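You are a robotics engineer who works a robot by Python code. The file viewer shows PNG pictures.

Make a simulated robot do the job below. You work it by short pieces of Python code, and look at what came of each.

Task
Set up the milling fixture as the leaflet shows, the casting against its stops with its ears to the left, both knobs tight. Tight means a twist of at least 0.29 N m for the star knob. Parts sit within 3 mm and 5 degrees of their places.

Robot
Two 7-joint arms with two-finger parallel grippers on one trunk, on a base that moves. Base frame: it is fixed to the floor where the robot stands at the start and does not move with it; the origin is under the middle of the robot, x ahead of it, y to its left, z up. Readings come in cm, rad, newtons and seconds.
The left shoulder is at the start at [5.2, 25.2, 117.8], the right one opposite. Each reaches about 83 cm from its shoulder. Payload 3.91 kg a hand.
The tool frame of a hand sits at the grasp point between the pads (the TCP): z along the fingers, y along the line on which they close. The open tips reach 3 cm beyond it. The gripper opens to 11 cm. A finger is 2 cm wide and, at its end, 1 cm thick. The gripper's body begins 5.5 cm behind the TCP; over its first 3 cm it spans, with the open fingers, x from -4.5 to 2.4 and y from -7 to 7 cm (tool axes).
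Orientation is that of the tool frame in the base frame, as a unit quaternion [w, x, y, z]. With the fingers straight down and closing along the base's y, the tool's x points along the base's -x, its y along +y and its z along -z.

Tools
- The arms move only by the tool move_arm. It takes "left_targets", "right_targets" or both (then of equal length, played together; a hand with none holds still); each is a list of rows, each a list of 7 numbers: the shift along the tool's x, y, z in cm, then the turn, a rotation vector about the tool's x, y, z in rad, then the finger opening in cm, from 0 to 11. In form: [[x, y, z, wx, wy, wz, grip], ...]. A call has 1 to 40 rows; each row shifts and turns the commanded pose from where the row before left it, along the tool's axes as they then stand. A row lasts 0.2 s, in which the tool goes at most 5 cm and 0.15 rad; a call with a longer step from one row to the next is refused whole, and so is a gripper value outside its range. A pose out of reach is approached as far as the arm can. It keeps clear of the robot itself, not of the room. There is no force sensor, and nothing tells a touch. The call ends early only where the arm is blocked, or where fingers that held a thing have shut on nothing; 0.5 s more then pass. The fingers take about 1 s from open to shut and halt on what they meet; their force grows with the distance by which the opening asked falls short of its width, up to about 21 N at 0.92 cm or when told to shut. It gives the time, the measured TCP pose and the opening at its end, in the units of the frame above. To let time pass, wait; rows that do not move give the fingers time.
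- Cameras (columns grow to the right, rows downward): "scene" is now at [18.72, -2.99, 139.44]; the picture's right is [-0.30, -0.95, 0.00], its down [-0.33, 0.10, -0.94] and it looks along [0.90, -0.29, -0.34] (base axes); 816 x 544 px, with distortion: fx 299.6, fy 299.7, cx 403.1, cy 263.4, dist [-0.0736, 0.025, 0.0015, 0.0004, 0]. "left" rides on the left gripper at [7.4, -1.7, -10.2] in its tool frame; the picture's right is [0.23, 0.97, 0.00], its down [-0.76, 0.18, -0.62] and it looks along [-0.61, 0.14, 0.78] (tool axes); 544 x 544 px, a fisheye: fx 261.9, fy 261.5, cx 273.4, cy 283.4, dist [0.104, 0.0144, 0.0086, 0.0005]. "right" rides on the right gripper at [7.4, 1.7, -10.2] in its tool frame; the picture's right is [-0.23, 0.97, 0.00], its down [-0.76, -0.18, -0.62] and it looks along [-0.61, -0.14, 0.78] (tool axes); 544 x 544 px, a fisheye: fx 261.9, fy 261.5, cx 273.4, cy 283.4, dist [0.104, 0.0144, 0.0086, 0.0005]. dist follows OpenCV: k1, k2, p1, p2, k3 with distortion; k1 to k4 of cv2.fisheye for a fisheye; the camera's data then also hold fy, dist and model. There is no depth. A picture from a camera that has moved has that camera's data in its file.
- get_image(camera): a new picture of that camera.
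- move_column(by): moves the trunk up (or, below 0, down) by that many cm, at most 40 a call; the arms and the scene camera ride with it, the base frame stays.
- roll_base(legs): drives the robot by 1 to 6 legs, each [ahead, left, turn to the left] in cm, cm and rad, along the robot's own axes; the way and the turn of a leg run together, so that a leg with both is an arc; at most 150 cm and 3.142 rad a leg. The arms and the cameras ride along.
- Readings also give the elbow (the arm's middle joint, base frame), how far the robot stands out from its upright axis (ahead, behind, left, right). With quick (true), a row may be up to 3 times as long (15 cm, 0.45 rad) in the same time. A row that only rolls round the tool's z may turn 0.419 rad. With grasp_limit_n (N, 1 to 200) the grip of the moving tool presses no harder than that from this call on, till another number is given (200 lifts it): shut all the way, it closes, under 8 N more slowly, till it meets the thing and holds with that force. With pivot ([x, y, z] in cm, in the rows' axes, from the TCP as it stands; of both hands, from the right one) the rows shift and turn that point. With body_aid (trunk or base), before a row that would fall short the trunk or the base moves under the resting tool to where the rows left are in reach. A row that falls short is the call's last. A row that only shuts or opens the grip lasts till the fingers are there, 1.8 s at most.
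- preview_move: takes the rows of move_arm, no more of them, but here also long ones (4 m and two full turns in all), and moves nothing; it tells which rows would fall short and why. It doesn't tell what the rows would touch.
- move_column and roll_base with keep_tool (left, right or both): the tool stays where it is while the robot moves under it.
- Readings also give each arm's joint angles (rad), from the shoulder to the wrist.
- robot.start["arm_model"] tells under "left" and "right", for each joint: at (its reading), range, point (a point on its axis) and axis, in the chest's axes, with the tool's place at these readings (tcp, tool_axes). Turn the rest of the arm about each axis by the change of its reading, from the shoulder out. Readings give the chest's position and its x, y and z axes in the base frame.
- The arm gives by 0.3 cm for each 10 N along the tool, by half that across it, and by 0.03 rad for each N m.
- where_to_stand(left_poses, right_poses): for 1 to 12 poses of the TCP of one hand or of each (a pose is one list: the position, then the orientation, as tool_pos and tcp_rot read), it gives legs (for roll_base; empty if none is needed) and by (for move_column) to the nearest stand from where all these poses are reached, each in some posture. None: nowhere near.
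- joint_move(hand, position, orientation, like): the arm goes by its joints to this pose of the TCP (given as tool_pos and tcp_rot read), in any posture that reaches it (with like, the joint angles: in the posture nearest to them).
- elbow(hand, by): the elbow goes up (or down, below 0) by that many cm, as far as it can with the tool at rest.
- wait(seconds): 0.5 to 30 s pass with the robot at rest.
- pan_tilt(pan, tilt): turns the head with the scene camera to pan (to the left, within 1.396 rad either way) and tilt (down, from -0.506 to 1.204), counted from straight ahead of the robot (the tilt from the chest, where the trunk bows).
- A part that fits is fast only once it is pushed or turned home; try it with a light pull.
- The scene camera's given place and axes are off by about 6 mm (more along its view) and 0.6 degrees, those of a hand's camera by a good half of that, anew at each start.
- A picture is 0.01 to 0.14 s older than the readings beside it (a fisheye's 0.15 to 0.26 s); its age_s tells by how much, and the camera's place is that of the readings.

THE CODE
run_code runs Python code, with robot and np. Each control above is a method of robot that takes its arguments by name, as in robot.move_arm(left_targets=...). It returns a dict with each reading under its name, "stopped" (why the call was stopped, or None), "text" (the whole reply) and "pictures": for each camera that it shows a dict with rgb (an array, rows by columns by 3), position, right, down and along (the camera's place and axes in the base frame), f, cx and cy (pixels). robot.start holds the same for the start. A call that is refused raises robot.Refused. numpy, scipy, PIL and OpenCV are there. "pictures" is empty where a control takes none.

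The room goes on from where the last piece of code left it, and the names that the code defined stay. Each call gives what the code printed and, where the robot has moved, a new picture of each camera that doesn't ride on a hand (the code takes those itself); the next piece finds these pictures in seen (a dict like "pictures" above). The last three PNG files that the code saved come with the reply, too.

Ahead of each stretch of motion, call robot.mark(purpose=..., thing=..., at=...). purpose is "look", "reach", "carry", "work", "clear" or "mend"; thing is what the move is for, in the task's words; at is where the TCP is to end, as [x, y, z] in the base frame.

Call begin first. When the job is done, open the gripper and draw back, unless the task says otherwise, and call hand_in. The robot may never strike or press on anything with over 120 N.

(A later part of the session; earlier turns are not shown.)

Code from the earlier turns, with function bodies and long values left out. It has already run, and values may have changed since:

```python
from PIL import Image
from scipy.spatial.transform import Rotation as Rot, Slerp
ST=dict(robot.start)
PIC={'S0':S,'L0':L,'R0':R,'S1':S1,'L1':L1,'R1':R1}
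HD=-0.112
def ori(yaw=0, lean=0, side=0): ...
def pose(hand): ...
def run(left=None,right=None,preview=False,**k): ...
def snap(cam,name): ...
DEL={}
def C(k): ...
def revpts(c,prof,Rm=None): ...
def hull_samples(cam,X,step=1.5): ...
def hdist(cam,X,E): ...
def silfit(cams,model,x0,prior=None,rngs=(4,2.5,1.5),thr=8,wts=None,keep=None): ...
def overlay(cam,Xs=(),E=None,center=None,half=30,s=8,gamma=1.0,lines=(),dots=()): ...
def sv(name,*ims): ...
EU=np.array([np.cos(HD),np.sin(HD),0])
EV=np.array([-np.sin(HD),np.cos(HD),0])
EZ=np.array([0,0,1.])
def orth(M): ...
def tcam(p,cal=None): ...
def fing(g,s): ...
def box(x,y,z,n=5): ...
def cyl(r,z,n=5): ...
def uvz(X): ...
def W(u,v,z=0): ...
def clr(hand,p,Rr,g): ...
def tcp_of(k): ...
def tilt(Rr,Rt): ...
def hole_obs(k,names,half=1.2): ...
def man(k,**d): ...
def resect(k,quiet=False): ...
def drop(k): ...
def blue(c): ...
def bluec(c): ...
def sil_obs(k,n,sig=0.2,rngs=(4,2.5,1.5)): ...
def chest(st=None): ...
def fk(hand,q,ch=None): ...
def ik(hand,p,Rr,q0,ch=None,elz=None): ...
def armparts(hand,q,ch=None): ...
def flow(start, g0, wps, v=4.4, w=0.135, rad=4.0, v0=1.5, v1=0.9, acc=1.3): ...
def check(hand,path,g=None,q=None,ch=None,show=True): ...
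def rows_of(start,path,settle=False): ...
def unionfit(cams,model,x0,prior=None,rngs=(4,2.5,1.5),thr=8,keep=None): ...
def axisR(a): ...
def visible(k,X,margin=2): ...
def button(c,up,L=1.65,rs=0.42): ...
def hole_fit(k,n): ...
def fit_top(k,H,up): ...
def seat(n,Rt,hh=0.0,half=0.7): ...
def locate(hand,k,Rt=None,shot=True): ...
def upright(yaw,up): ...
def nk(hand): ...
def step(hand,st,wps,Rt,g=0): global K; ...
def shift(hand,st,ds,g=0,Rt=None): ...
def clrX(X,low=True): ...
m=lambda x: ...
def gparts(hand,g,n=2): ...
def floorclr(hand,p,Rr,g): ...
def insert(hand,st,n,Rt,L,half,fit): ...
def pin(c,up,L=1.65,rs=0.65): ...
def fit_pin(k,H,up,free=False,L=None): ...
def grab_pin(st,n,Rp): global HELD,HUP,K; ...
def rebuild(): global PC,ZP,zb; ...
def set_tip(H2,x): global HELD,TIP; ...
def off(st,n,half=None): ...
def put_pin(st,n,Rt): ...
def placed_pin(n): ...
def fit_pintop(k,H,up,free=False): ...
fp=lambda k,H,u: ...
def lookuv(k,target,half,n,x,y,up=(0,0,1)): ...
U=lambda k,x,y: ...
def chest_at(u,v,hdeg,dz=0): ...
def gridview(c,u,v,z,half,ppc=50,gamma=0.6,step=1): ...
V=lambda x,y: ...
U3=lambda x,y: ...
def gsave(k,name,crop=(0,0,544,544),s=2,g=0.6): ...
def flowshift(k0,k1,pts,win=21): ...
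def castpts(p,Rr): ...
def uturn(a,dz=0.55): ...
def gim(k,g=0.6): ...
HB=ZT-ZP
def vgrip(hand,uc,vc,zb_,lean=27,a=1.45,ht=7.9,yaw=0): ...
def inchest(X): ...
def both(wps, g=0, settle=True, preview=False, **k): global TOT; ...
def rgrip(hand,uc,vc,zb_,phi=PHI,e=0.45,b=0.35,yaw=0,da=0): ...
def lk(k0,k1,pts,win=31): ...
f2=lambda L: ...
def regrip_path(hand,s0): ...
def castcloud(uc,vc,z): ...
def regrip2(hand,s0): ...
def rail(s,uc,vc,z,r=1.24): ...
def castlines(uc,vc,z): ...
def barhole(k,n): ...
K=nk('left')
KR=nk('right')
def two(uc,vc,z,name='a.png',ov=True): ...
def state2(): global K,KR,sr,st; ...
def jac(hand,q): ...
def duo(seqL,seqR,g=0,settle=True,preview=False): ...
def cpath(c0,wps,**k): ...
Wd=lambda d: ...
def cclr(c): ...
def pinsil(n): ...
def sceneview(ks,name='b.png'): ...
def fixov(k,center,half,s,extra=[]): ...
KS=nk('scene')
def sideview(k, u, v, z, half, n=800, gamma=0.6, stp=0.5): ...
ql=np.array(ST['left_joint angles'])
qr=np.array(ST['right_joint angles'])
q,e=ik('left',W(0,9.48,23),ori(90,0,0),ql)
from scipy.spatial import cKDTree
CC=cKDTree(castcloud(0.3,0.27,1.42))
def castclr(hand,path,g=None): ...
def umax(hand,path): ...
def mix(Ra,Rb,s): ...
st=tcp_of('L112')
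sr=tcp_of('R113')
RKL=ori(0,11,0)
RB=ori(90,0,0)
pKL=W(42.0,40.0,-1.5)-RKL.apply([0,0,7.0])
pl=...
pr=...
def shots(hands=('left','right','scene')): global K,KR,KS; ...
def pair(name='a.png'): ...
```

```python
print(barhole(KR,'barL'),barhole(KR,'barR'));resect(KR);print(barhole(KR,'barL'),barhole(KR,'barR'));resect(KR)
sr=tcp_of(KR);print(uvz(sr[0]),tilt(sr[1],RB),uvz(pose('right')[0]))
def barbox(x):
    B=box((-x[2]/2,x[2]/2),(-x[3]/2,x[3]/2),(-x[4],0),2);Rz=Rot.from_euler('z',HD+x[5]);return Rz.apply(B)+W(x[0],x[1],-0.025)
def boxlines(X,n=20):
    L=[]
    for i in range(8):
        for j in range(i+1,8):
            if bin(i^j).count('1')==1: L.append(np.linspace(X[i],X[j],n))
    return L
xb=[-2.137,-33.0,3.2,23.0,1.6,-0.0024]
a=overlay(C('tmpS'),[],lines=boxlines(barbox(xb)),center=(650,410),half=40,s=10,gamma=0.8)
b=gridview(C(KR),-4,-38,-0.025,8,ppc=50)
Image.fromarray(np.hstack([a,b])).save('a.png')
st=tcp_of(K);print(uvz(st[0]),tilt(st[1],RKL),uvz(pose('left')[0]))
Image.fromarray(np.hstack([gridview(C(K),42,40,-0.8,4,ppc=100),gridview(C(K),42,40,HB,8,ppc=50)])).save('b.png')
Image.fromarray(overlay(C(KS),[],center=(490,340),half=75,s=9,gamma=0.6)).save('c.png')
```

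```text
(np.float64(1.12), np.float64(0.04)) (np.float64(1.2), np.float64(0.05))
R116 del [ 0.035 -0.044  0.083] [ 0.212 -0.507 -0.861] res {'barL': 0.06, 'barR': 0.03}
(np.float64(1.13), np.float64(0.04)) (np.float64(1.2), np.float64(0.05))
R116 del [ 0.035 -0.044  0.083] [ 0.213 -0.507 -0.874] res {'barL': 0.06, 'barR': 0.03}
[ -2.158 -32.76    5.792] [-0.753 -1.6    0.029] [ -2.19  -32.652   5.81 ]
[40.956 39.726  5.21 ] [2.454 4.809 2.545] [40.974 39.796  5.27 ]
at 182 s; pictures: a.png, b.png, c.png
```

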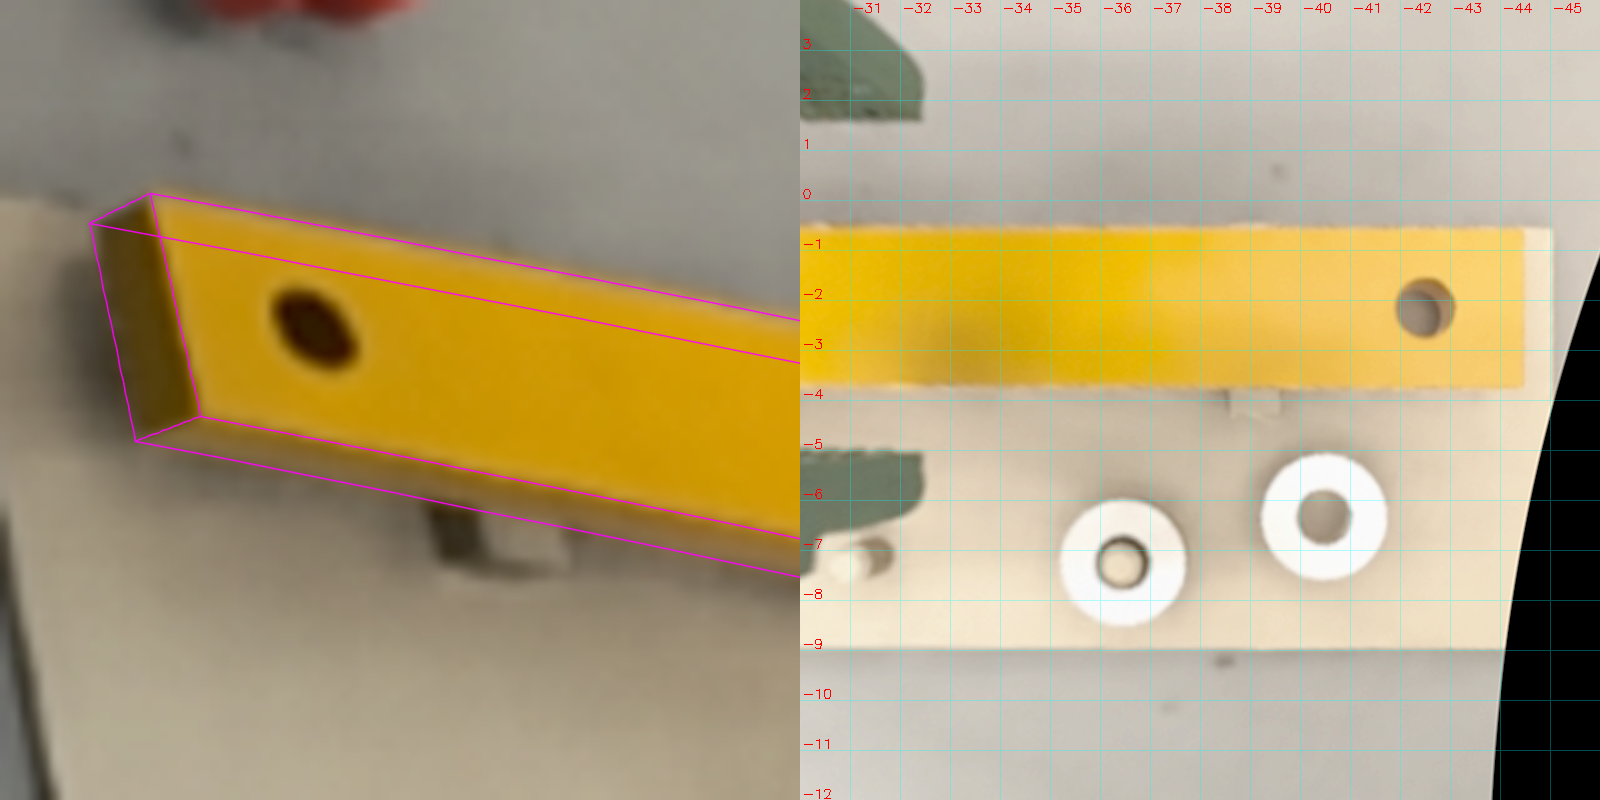

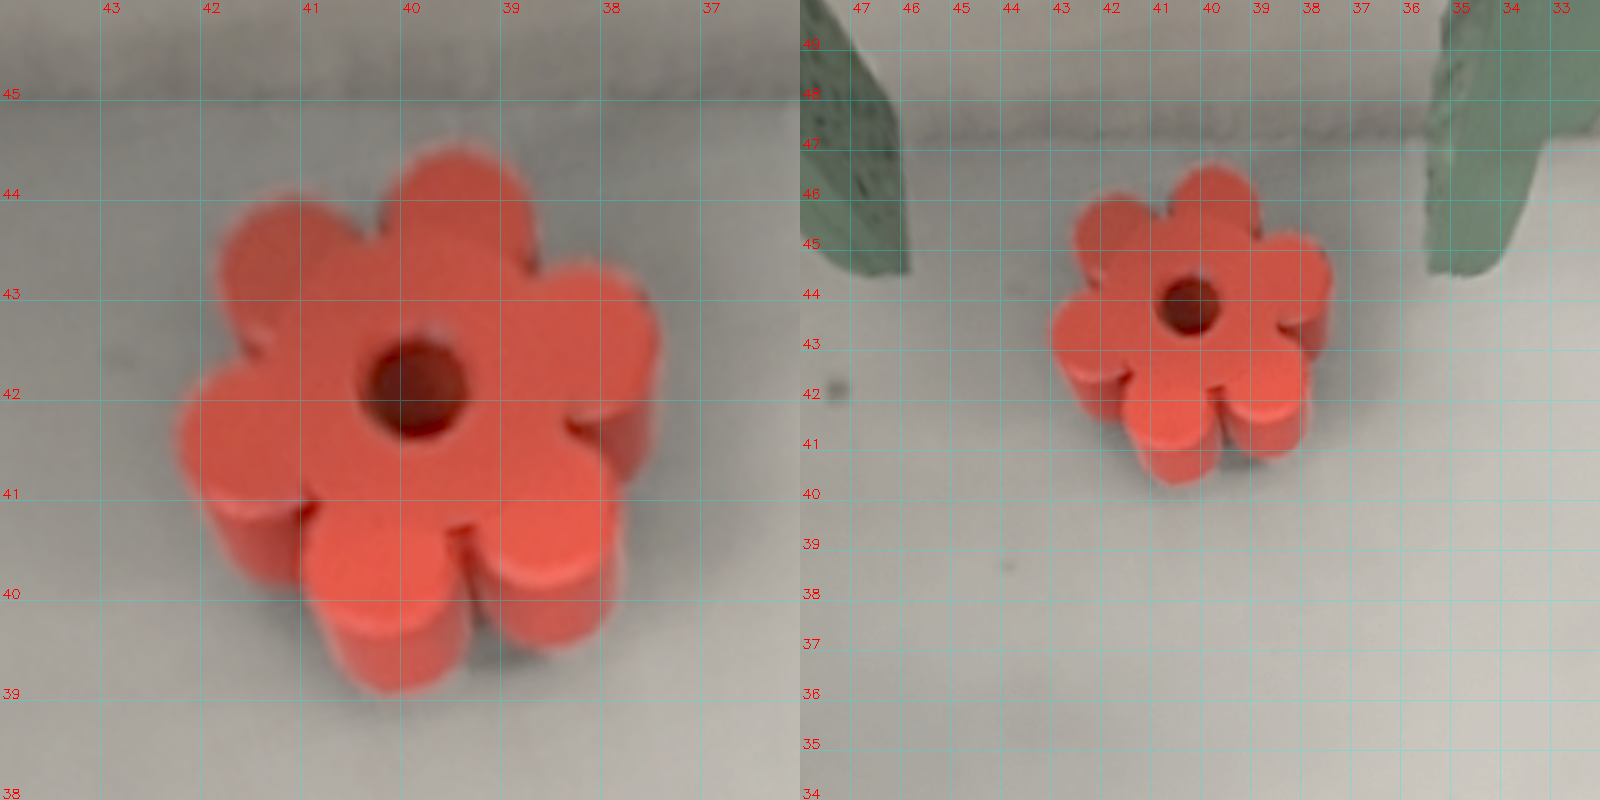

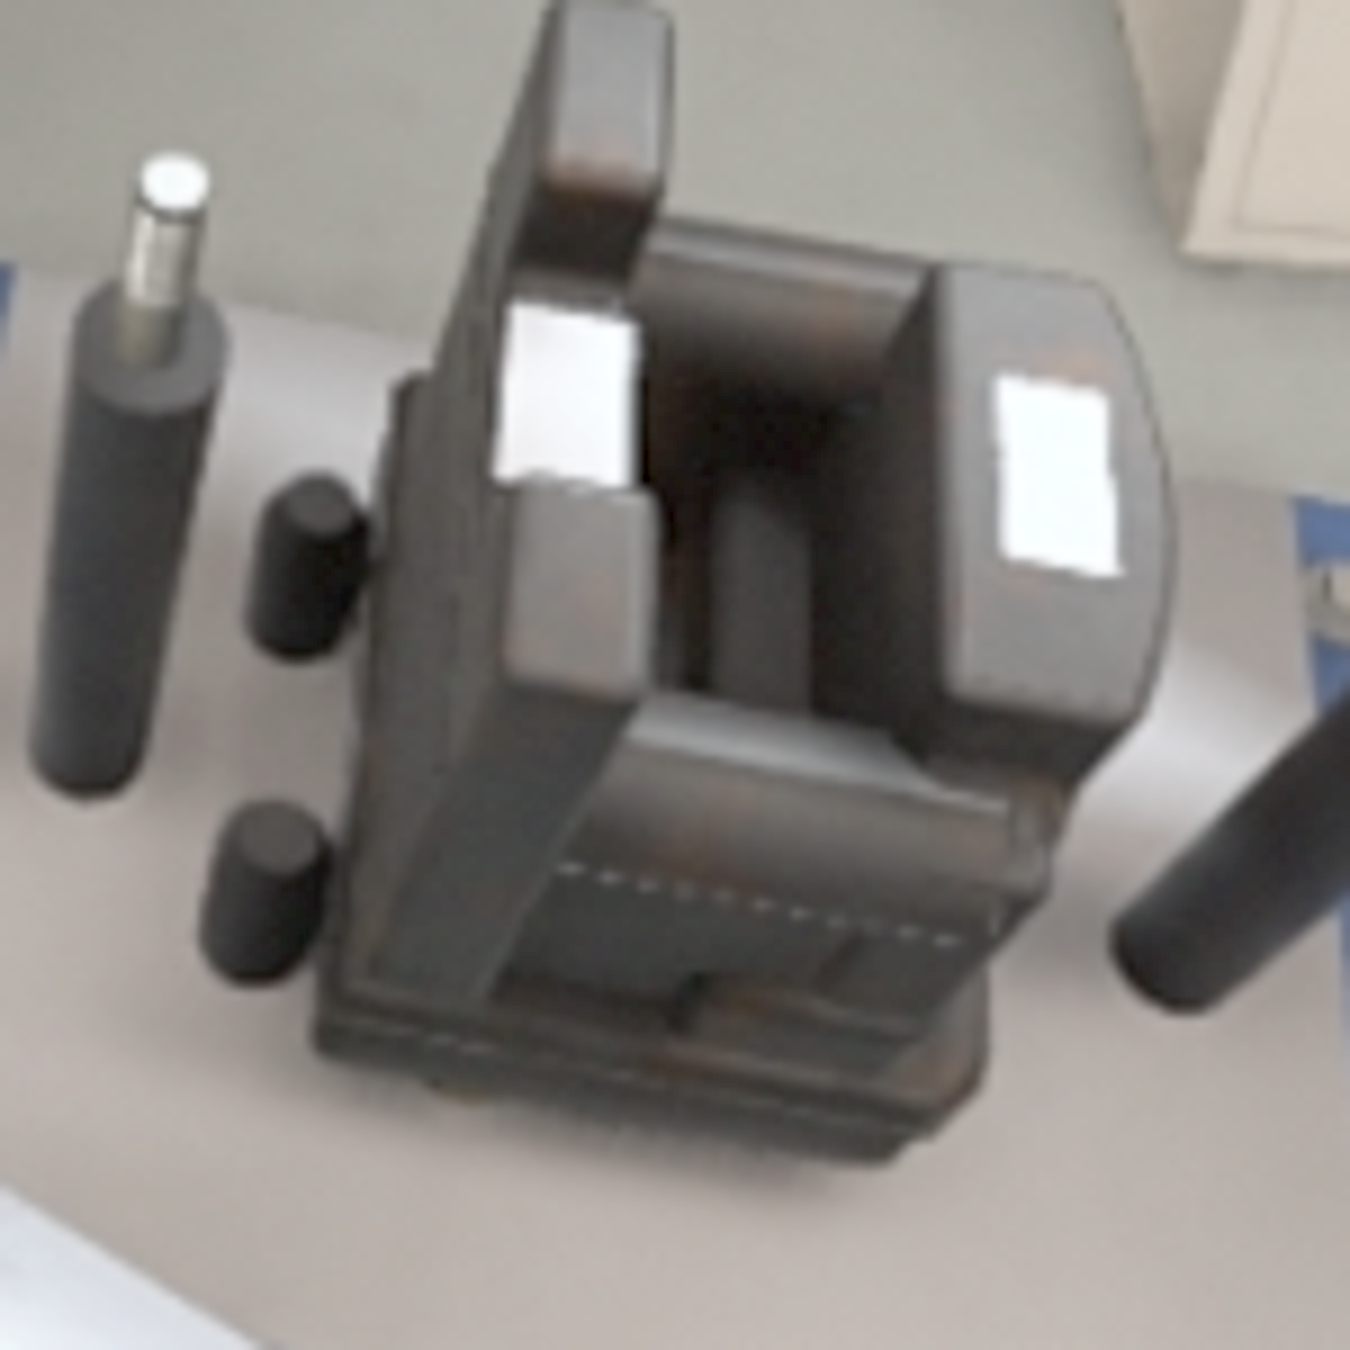

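```python
def redc(c):
    c=dict(c);im=c['rgb'].astype(float);g=(im[...,1]>im[...,0]*1.12+3)&(im[...,1]>im[...,2]);o=np.repeat(im[...,1:2],3,2);o[g]=im[g];c['rgb']=o.astype(np.uint8);return c
def knobm(p,ang,rc=1.72,rl=0.78,hh=1.4,Rm=None):
    Rm=np.eye(3) if Rm is None else Rm
    return [revpts([rc*np.cos(ang+i*np.pi/3),rc*np.sin(ang+i*np.pi/3),0],[(rl,-hh),(rl,-0.08),(rl-0.08,0)])@Rm.T+p for i in range(6)]
# right knob from several views
ksR=['R76','R2',KS,'tmpS']+[k for k in ('S0',) if k in PIC]
print([k for k in PIC if k[0]=='S'])
m=lambda x:knobm(W(x[0],x[1],x[2]),HD+x[3],x[4],x[5],x[6])
cams=[redc(C(k)) for k in ksR]
xr,Es,e=unionfit(cams,m,[5.86,-25.74,-0.9,np.radians(-25),1.72,0.78,1.4],prior=[0,0,0,0,1,1,1],rngs=(3,2,1.5));print(xr,np.degrees(xr[3]),e)
ims=[overlay(C(k),m(xr),E,half=25,s=8) for k,E in zip(ksR,Es)][:4]
xl,El,e=unionfit([redc(C(K))],m,[42.15,39.85,xr[2],np.radians(-15),1.72,0.78,1.4],prior=[0,0,100,0,1,1,1],rngs=(3,2,1.5));print(xl,np.degrees(xl[3]),e)
Image.fromarray(np.hstack([np.vstack([np.hstack(ims[:2]),np.hstack(ims[2:])]),overlay(C(K),m(xl),El[0],half=50,s=8)])).save('a.png')
```

```text
['S0', 'S1', 'S2', 'S4', 'S5', 'S6', 'S10', 'S11', 'S12', 'S15', 'S22', 'S26', 'S29', 'S36', 'S38', 'S47', 'S51', 'S59', 'S61', 'S63', 'S65', 'S67', 'S71', 'S74', 'S105', 'S108', 'S111', 'S114', 'S117']
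[  5.886 -25.701  -0.834  -0.374   1.69    0.764   1.282] -21.417917169808565 0.09649135070872106
[42.167 39.829 -0.834 -0.23   1.692  0.763  1.371] -13.151794450453828 0.22144905670569415
at 182 s; pictures: a.png
```

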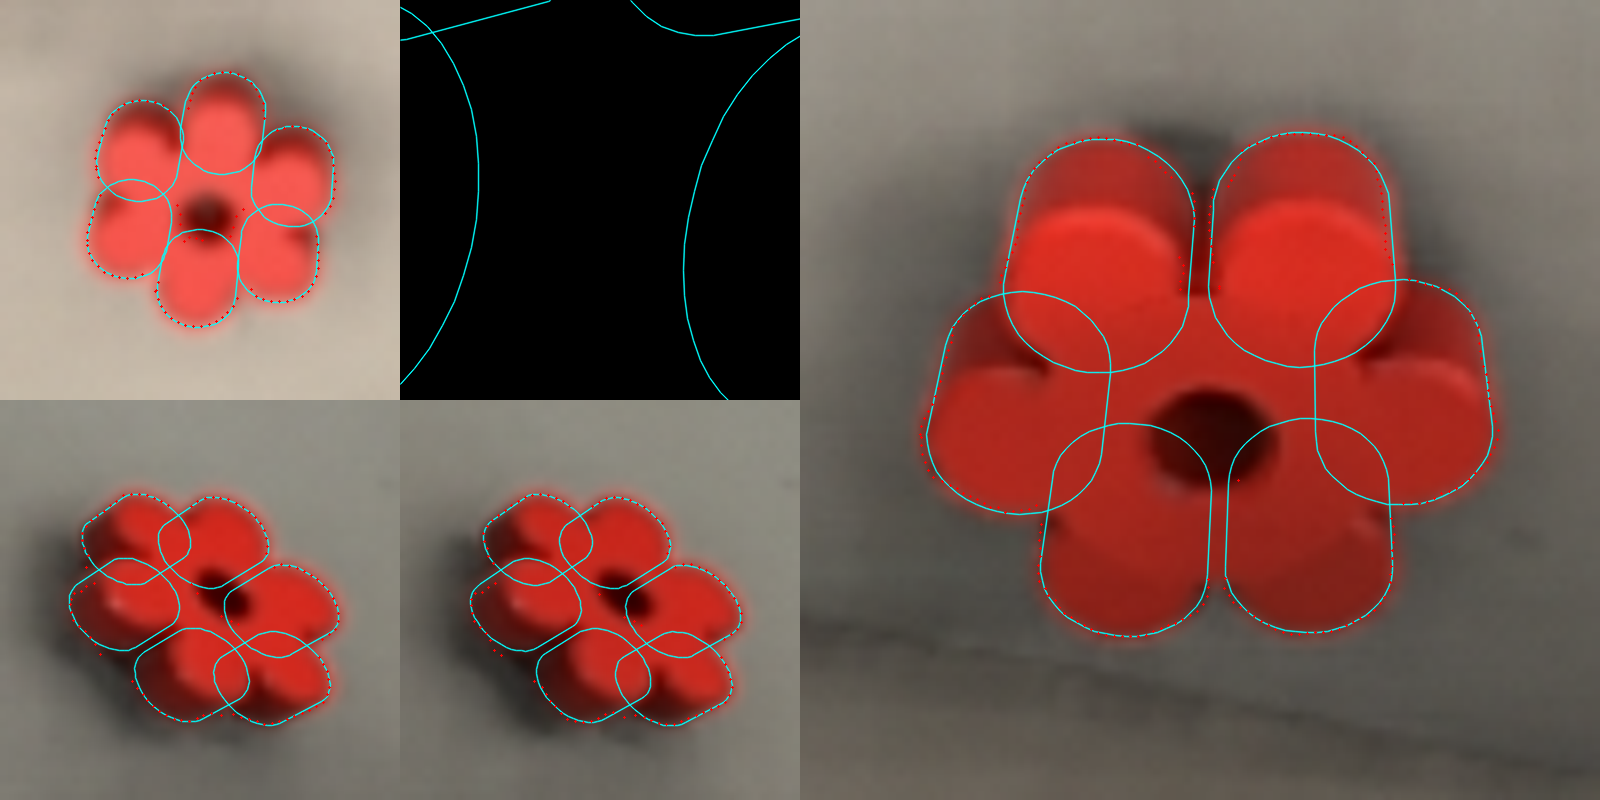

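```python
RKL=ori(16.8,10,0);gL=W(xl[0],xl[1],-1.5)-RKL.apply([0,-0.03,1.8])
gR=W(-2.137,-32.72,1.1)
pl=flow(st,7,[(gL,RKL,6.4)],v=1.6,v0=1.0,v1=0.4,acc=0.5);pr=flow(sr,5.2,[(gR,RB,4.6)],v=1.6,v0=1.0,v1=0.4,acc=0.5)
print(umax('left',pl),len(pl),len(pr));check('left',pl)
r=run(rows_of(st,pl,True),rows_of(sr,pr,True),preview=True)
if 'every row' in r['text'] and umax('left',pl).max()<46.3:
    K0,KR0=K,KR
    run(rows_of(st,pl,True),rows_of(sr,pr,True));shots();pair()
    st=tcp_of(K);print(uvz(st[0]),uvz(gL),tilt(st[1],RKL))
    print(barhole(KR,'barR'));resect(KR);print(barhole(KR,'barR'));resect(KR);sr=tcp_of(KR);print(uvz(sr[0]),tilt(sr[1],RB),uvz(pose('right')[0]))
    x2,El,e=unionfit([redc(C(K))],m,xl,prior=[0,0,100,0,1,1,1],rngs=(4,3,2,1.5));print(x2,np.degrees(x2[3]),e,'in tool',st[1].inv().apply(W(x2[0],x2[1],-1.5)-st[0]))
    Image.fromarray(overlay(C(K),m(x2),El[0],half=70,s=6)).save('b.png')
```

```text
[44.7 45.2 45.6 45.9 46. ] 5 5
n 5 hand [38.6 38.6 38.6 38.7 38.7] 
 arm [25.7 25.3 24.8 24.5 24.3] 
 ikerr 0.00 q [ 1.858  0.755 -1.764  0.679 -1.508  1.2   -2.566] elbow [ 68.297   9.177 114.67 ]
7 rows: every row is in reach
t=183.9 stopped=None
 left pos [100.39, 1.95, 89.66] q [0.088, -0.089, 0.992, 0.005] gap 6.61 j [1.861, 0.782, -1.765, 0.724, -1.513, 1.194, -2.546]
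 right pos [48.99, -65.31, 90.21] q [0.0, -0.667, 0.745, 0.0] gap 4.76 j [2.215, 0.92, -2.175, 1.897, 1.595, -1.143, -0.988]
 !! left joints allow a turn about the tool's z of: [0.349, -5.585]
 !! right joints allow a turn about the tool's z of: [4.014, -1.92]
L118 R119 S120
[41.738 39.825  0.394] [41.859 39.767  0.273] [-6.074 -2.4   -2.558]
(np.float64(1.2), np.float64(0.14))
R119 del [ 0.087 -0.044  0.023] [-0.325 -0.545  0.087] res {'barR': 0.02}
(np.float64(1.2), np.float64(0.14))
R119 del [ 0.087 -0.044  0.023] [-0.325 -0.543  0.087] res {'barR': 0.02}
[ -2.062 -32.735   0.898] [-1.56  -2.587  0.65 ] [ -2.005 -32.681   0.86 ]
[42.296 39.972 -0.834 -0.231  1.711  0.767  1.467] -13.214431368089299 0.2732611637877653 in tool [-0.237 -0.007  1.966]
at 184 s; pictures: scene, a.png, b.png
```

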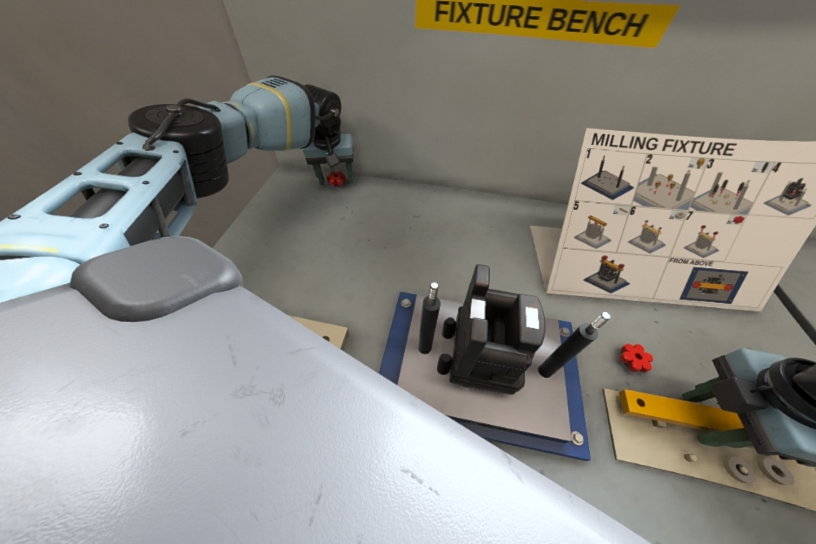

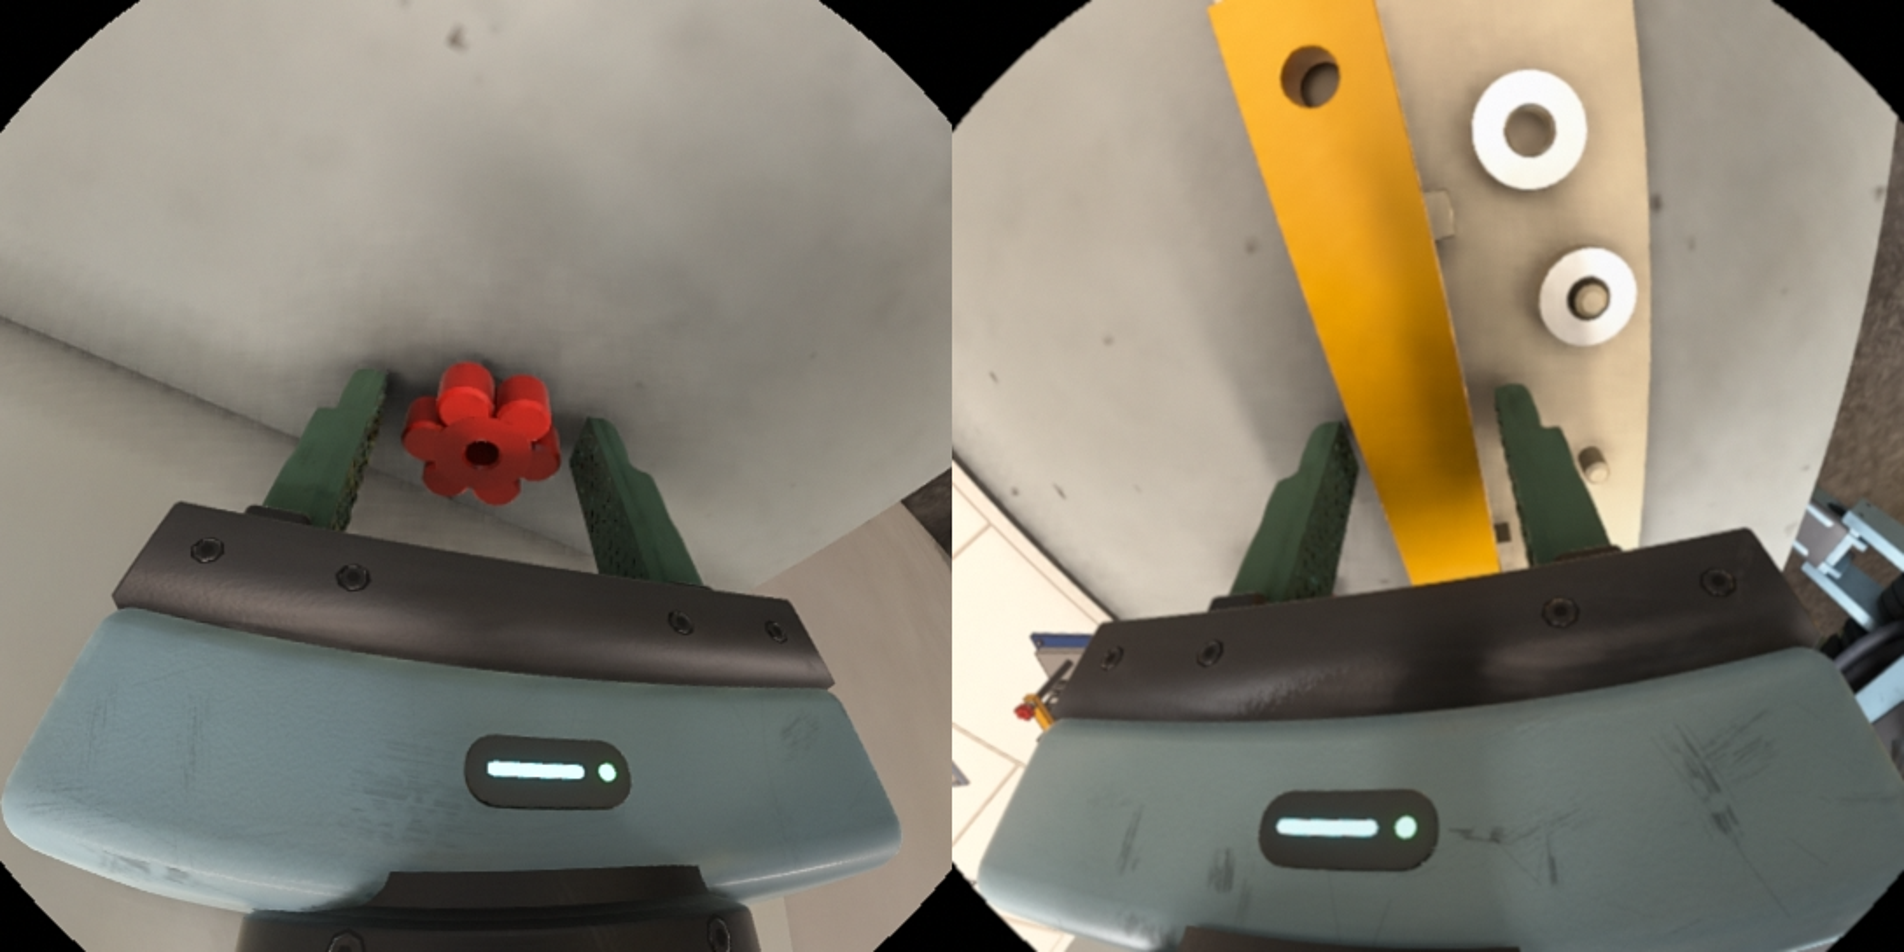

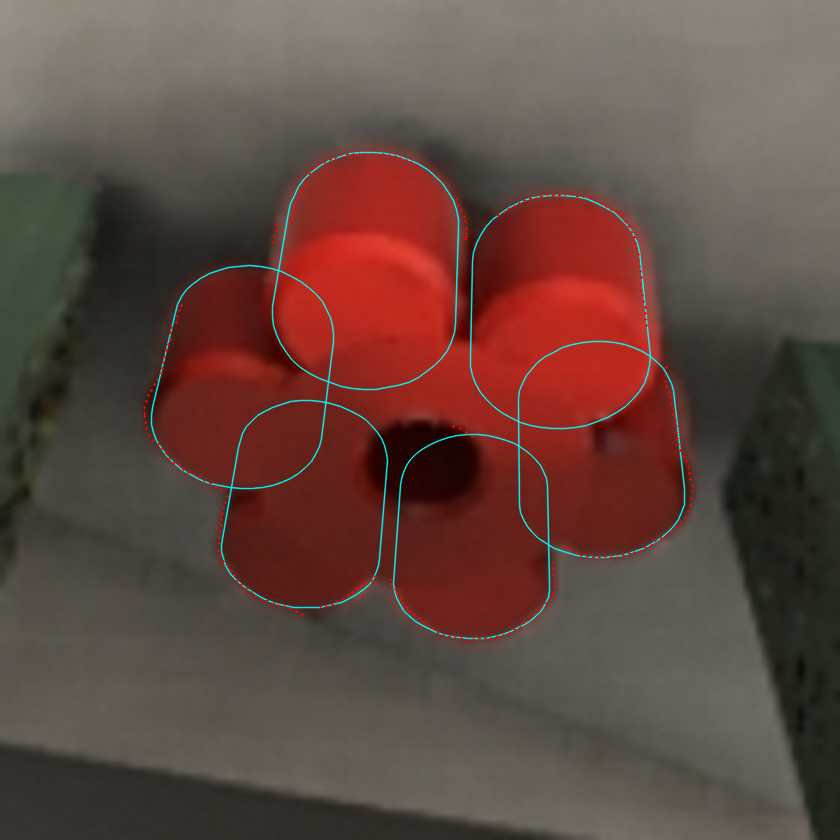

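```python
K0,KR0=K,KR;st0,sr0=st,sr
dr=sr[1].inv().apply(-EU*0.05)
run([[-0.15,0,0.08,0,0,0,5.8],[0,0,0,0,0,0,0]],[list(map(float,dr))+[0,0,0,4.0],[0,0,0,0,0,0,0]])
shots(('left','right'));K1,KR1=K,KR
robot.mark(purpose='carry',thing='clamp bar',at=[float(x) for x in W(0,0.28,16.5)])
ss=[0.2,0.55,0.85,1]
run(rows_of(st,[(st[0]+(EZ*2.5-EU*0.8)*s,st[1],0) for s in ss],True),rows_of(sr,[(sr[0]+EZ*2.2*s,sr[1],0) for s in ss],True))
shots();pair()
def barintool(k,x0=(9.78,0,0.92,0,0),show=False):
    tc=tcam(PIC[k])
    mm=lambda x:revpts([x[0],x[1],x[2]],[(0.6,0)])
    x,Es,e=silfit([tc],mm,x0[:3],rngs=(4,2.5,1.2));return x,e
for k in (KR0,KR1,KR): print(k,barintool(k))
```

```text
t=184.9 stopped=None
 left pos [100.56, 1.88, 89.55] q [0.089, -0.089, 0.992, 0.004] gap 4.88 j [1.855, 0.766, -1.759, 0.693, -1.508, 1.194, -2.564]
 right pos [48.97, -65.3, 90.22] q [0.0, -0.667, 0.745, 0.0] gap 3.2 j [2.215, 0.922, -2.175, 1.897, 1.595, -1.145, -0.988]
 !! left joints allow a turn about the tool's z of: [0.349, -5.585]
 !! right joints allow a turn about the tool's z of: [4.014, -1.92]
L121 R122 S120
t=186.2 stopped=None
 left pos [99.79, 2.14, 92.09] q [0.087, -0.09, 0.992, 0.006] gap 4.88 j [1.911, 0.834, -1.768, 0.822, -1.536, 1.234, -2.503]
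 right pos [48.9, -65.26, 92.51] q [0.001, -0.667, 0.745, 0.0] gap 3.2 j [2.251, 0.939, -2.15, 1.916, 1.623, -1.192, -0.995]
 !! left joints allow a turn about the tool's z of: [0.349, -5.411]
 !! right joints allow a turn about the tool's z of: [4.014, -1.92]
L123 R124 S125
R119 (array([9.778, 0.105, 0.95 ]), np.float64(0.13252307239383043))
R122 (array([9.774, 0.053, 0.958]), np.float64(0.1657590769889623))
R124 (array([9.767, 0.059, 0.938]), np.float64(0.18729897298582898))
at 186 s; pictures: scene, a.png
```

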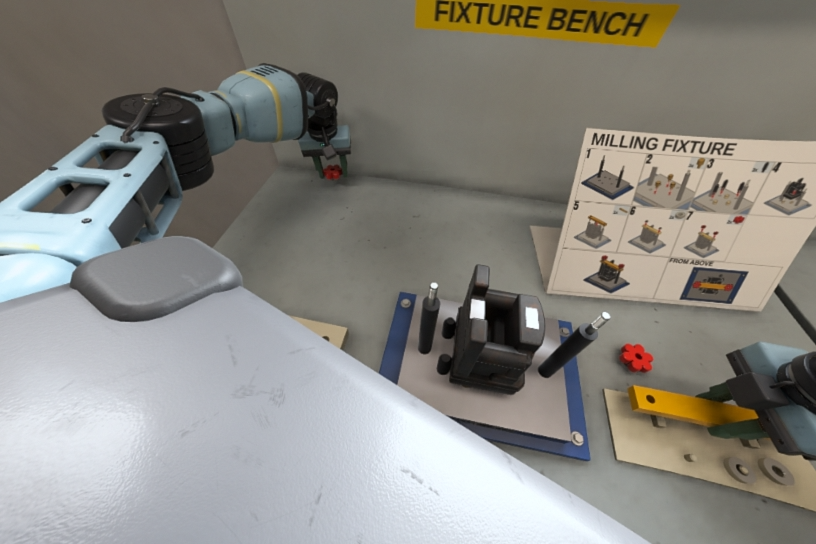

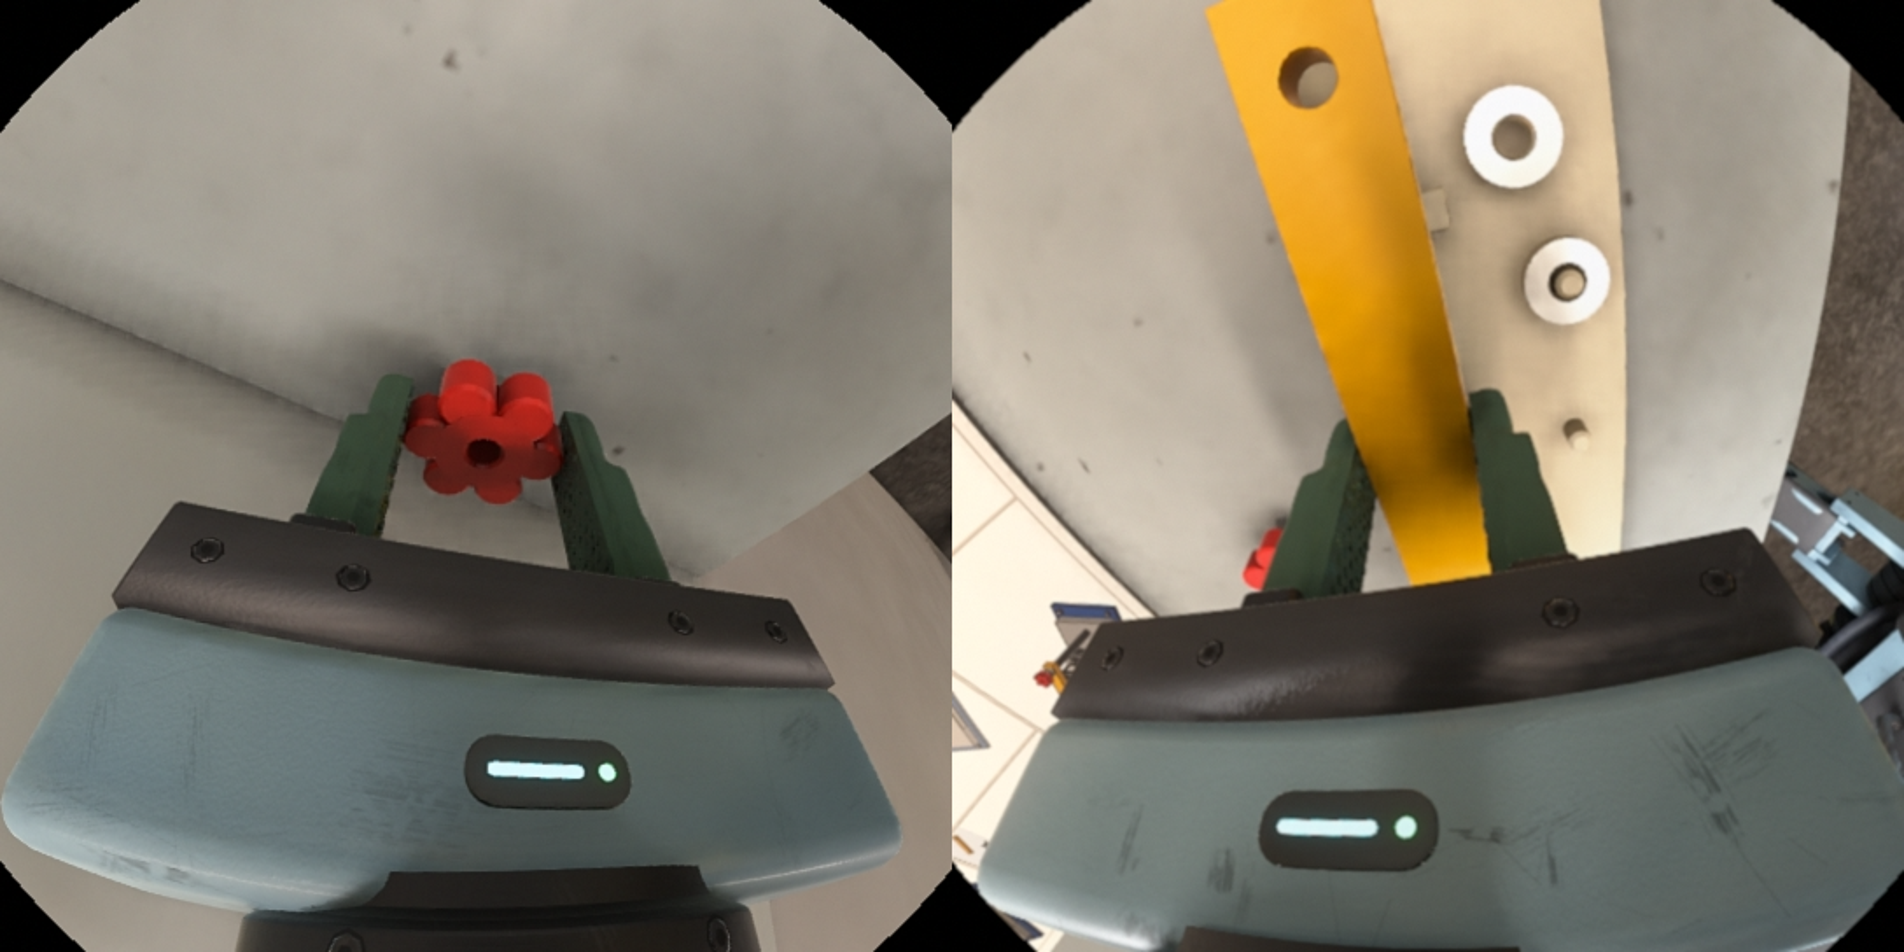

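```python
DEL[KR]=DEL[KR0];sr=tcp_of(KR);st=tcp_of(K);print(uvz(sr[0]),uvz(pose('right')[0]),uvz(st[0]))
HOLE_R=np.array([9.77,0.057,0.95])
# knob in the left tool frame
def knobintool(k,x0,prior=None,rngs=(4,2.5,1.5)):
    tc=redc(tcam(PIC[k]));tc['rgb']=redc(PIC[k])['rgb']
    mk=lambda x:knobm(x[:3],x[3],1.715,0.775,1.42,(Rot.from_rotvec([x[4],x[5],0])*Rot.from_euler('x',np.pi)).as_matrix())
    x,Es,e=unionfit([tc],mk,x0,prior=prior,rngs=rngs);t2=tcam(PIC[k]);t2['rgb']=PIC[k]['rgb']
    return x,e,overlay(t2,mk(x),Es[0],half=60,s=6)
up=st0[1].inv().apply(EZ);print('up in tool',up)
p0=st0[1].inv().apply(W(x2[0],x2[1],x2[2])-st0[0]);x0=[*p0,np.pi/2,up[1],-np.arcsin(up[0])]
ims=[]
for k in (K0,K1,K):
    x,e,im=knobintool(k,x0,prior=[0,0,0,0,30,30]);print(k,x,e);ims.append(im)
XKL=x;Image.fromarray(np.hstack(ims[::2])).save('b.png')
BARC=box((HOLE_R[0]-21,HOLE_R[0]+2),(-1.6,1.6),(0.95,2.55),24)
hov=W(0,-9.49,18.8+1.6)-RB.apply(HOLE_R)
pr=flow(sr,0,[(W(-1.5,-27.5,23.5),RB,0),(W(0,-4,23.5),RB,0),(hov,RB,0)],v=3.0,rad=6,v0=0.8,v1=0.6,acc=0.7)
RW=ori(180,10,0);wait_p=W(1,26,21)
pl=flow(st,0,[(st[0]-EU*8+EZ*7,ori(25,10,0),0),(W(17,33,15),ori(100,10,0),0),(wait_p,RW,0)],v=3.5,w=0.145,rad=5,v0=1.0,v1=1.2,acc=0.9)
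print(np.round([clrX(Rr.apply(BARC)+p) for p,Rr,g in pr],1));check('right',pr,3.2);check('left',pl,4.9);print(umax('left',pl))
run(rows_of(st,pl,True),rows_of(sr,pr,True),preview=True)
```

```text
[ -1.996 -32.775   3.25 ] [ -2.1   -32.642   3.16 ] [40.997 40.123  2.712]
up in tool [-0.175 -0.006 -0.985]
L118 [-0.333  0.015  1.318  1.559  0.01   0.164] 0.3834611966558441
L121 [-0.166  0.021  1.168  1.551  0.006  0.171] 0.31392654286838706
L123 [-0.173  0.018  1.171  1.553  0.011  0.172] 0.23430235769875551
[10.9 10.5 10.   9.3  8.6  7.8  7.3  6.4  4.8  3.3  3.   3.   3.   3.   3.   2.8  2.4  1.7  1.1  0.9]
n 20 hand [17.6 17.2 16.7 16.1 15.8 15.4 15.5 15.6 14.6 12.   9.3  6.6  4.2  2.7  2.7  3.7  5.5  7.   8.   7.9] 
 arm [18.9 18.9 19.  19.5 20.3 21.4 22.8 23.9 24.3 23.7 22.8 22.1 21.6 21.4 21.3 20.9 20.2 19.5 19.  18.8] 
 ikerr 0.00 q [ 2.549  0.163 -1.814  1.831  2.115 -1.319 -0.388] elbow [ 38.023 -58.008 135.844]
n 24 hand [37.7 36.6 35.  32.9 30.7 28.9 27.4 26.2 25.4 24.8 24.3 23.8 22.3 20.5 19.  17.7 16.6 15.7 14.9 14.4 13.8 13.  12.5 12.2] 
 arm [25.8 26.4 27.  27.4 27.5 27.6 27.6 27.6 27.6 27.6 27.6 27.2 26.4 25.7 25.  24.4 24.1 23.8 23.7 23.7 23.8 24.  24.1 24.2] 
 ikerr 0.00 q [ 2.447  1.194 -1.685  2.37  -1.027  1.685  1.545] elbow [ 61.071  22.857 124.678]
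[44.4 43.  41.  38.4 35.8 34.4 33.1 31.7 30.2 28.6 26.9 25.1 23.8 22.4 21.8 21.4 20.7 19.9 18.9 17.6 16.  14.6 13.6 13. ]
26 rows: every row is in reach
at 186 s; pictures: scene, b.png
```

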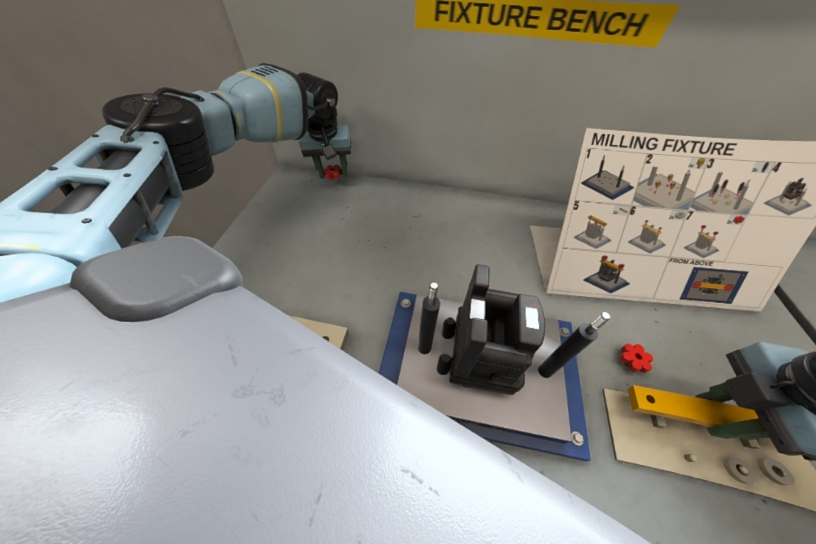

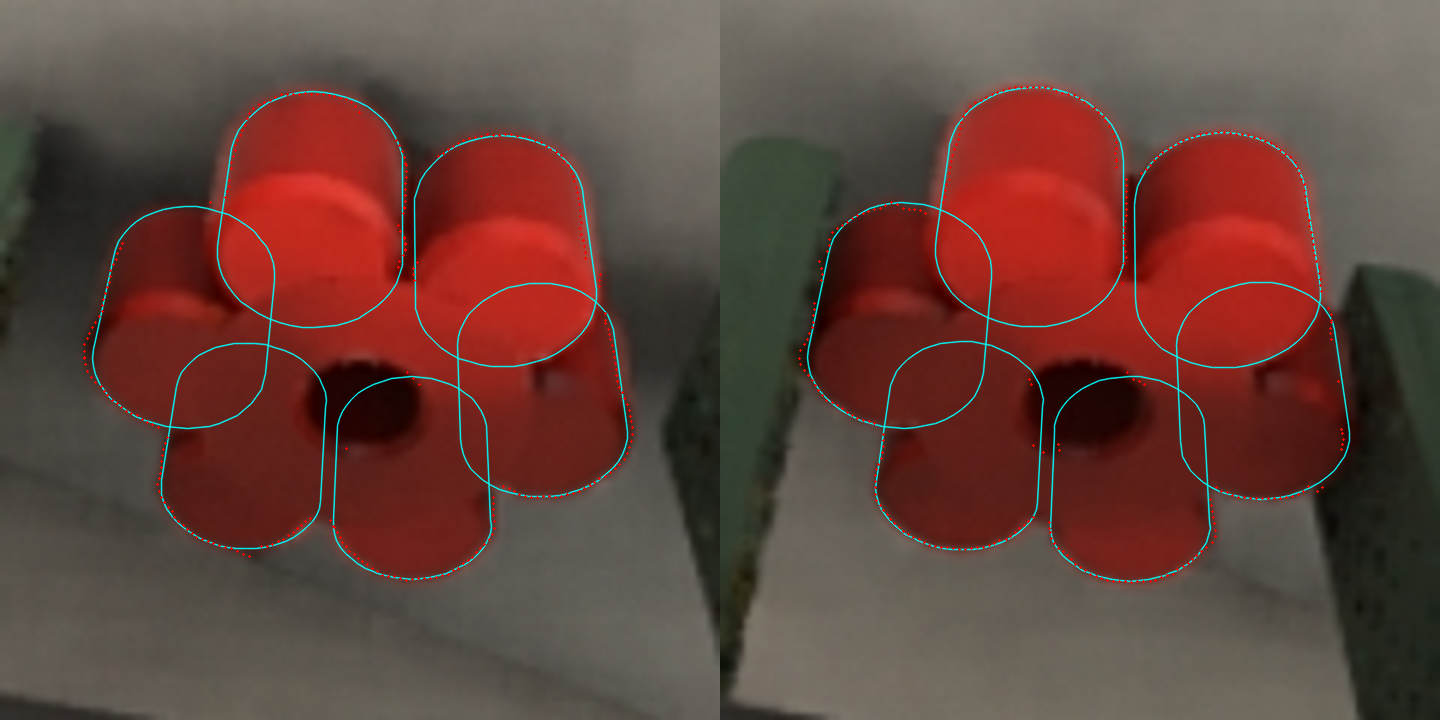

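```python
run(rows_of(st,pl,True),rows_of(sr,pr,True));shots();pair()
sr=tcp_of(KR);st=tcp_of(K);print(uvz(sr[0]),uvz(hov),tilt(sr[1],RB),barintool(KR));print(knobintool(K,XKL,prior=[0,0,0,0,30,30])[:2])
```

```text
t=191.7 stopped=None
 left pos [58.57, -7.51, 110.3] q [-0.006, 0.995, -0.055, -0.087] gap 4.88 j [2.478, 1.183, -1.724, 2.365, -1.026, 1.672, 1.543]
 right pos [54.59, -32.77, 110.81] q [0.0, -0.665, 0.746, 0.001] gap 3.2 j [2.559, 0.164, -1.819, 1.831, 2.124, -1.316, -0.391]
 !! left joints allow a turn about the tool's z of: [4.538, -1.571]
 !! right joints allow a turn about the tool's z of: [3.665, -2.793]
L126 R127 S128
[-0.231  0.31  21.522] [ 0.057  0.28  21.35 ] [-0.481  1.739  0.068] (array([9.803, 0.021, 1.071]), np.float64(0.09949107122278633))
(array([-0.104,  0.01 ,  1.038,  1.564,  0.016,  0.194]), np.float64(0.21792106890802643))
at 192 s; pictures: scene, a.png
```

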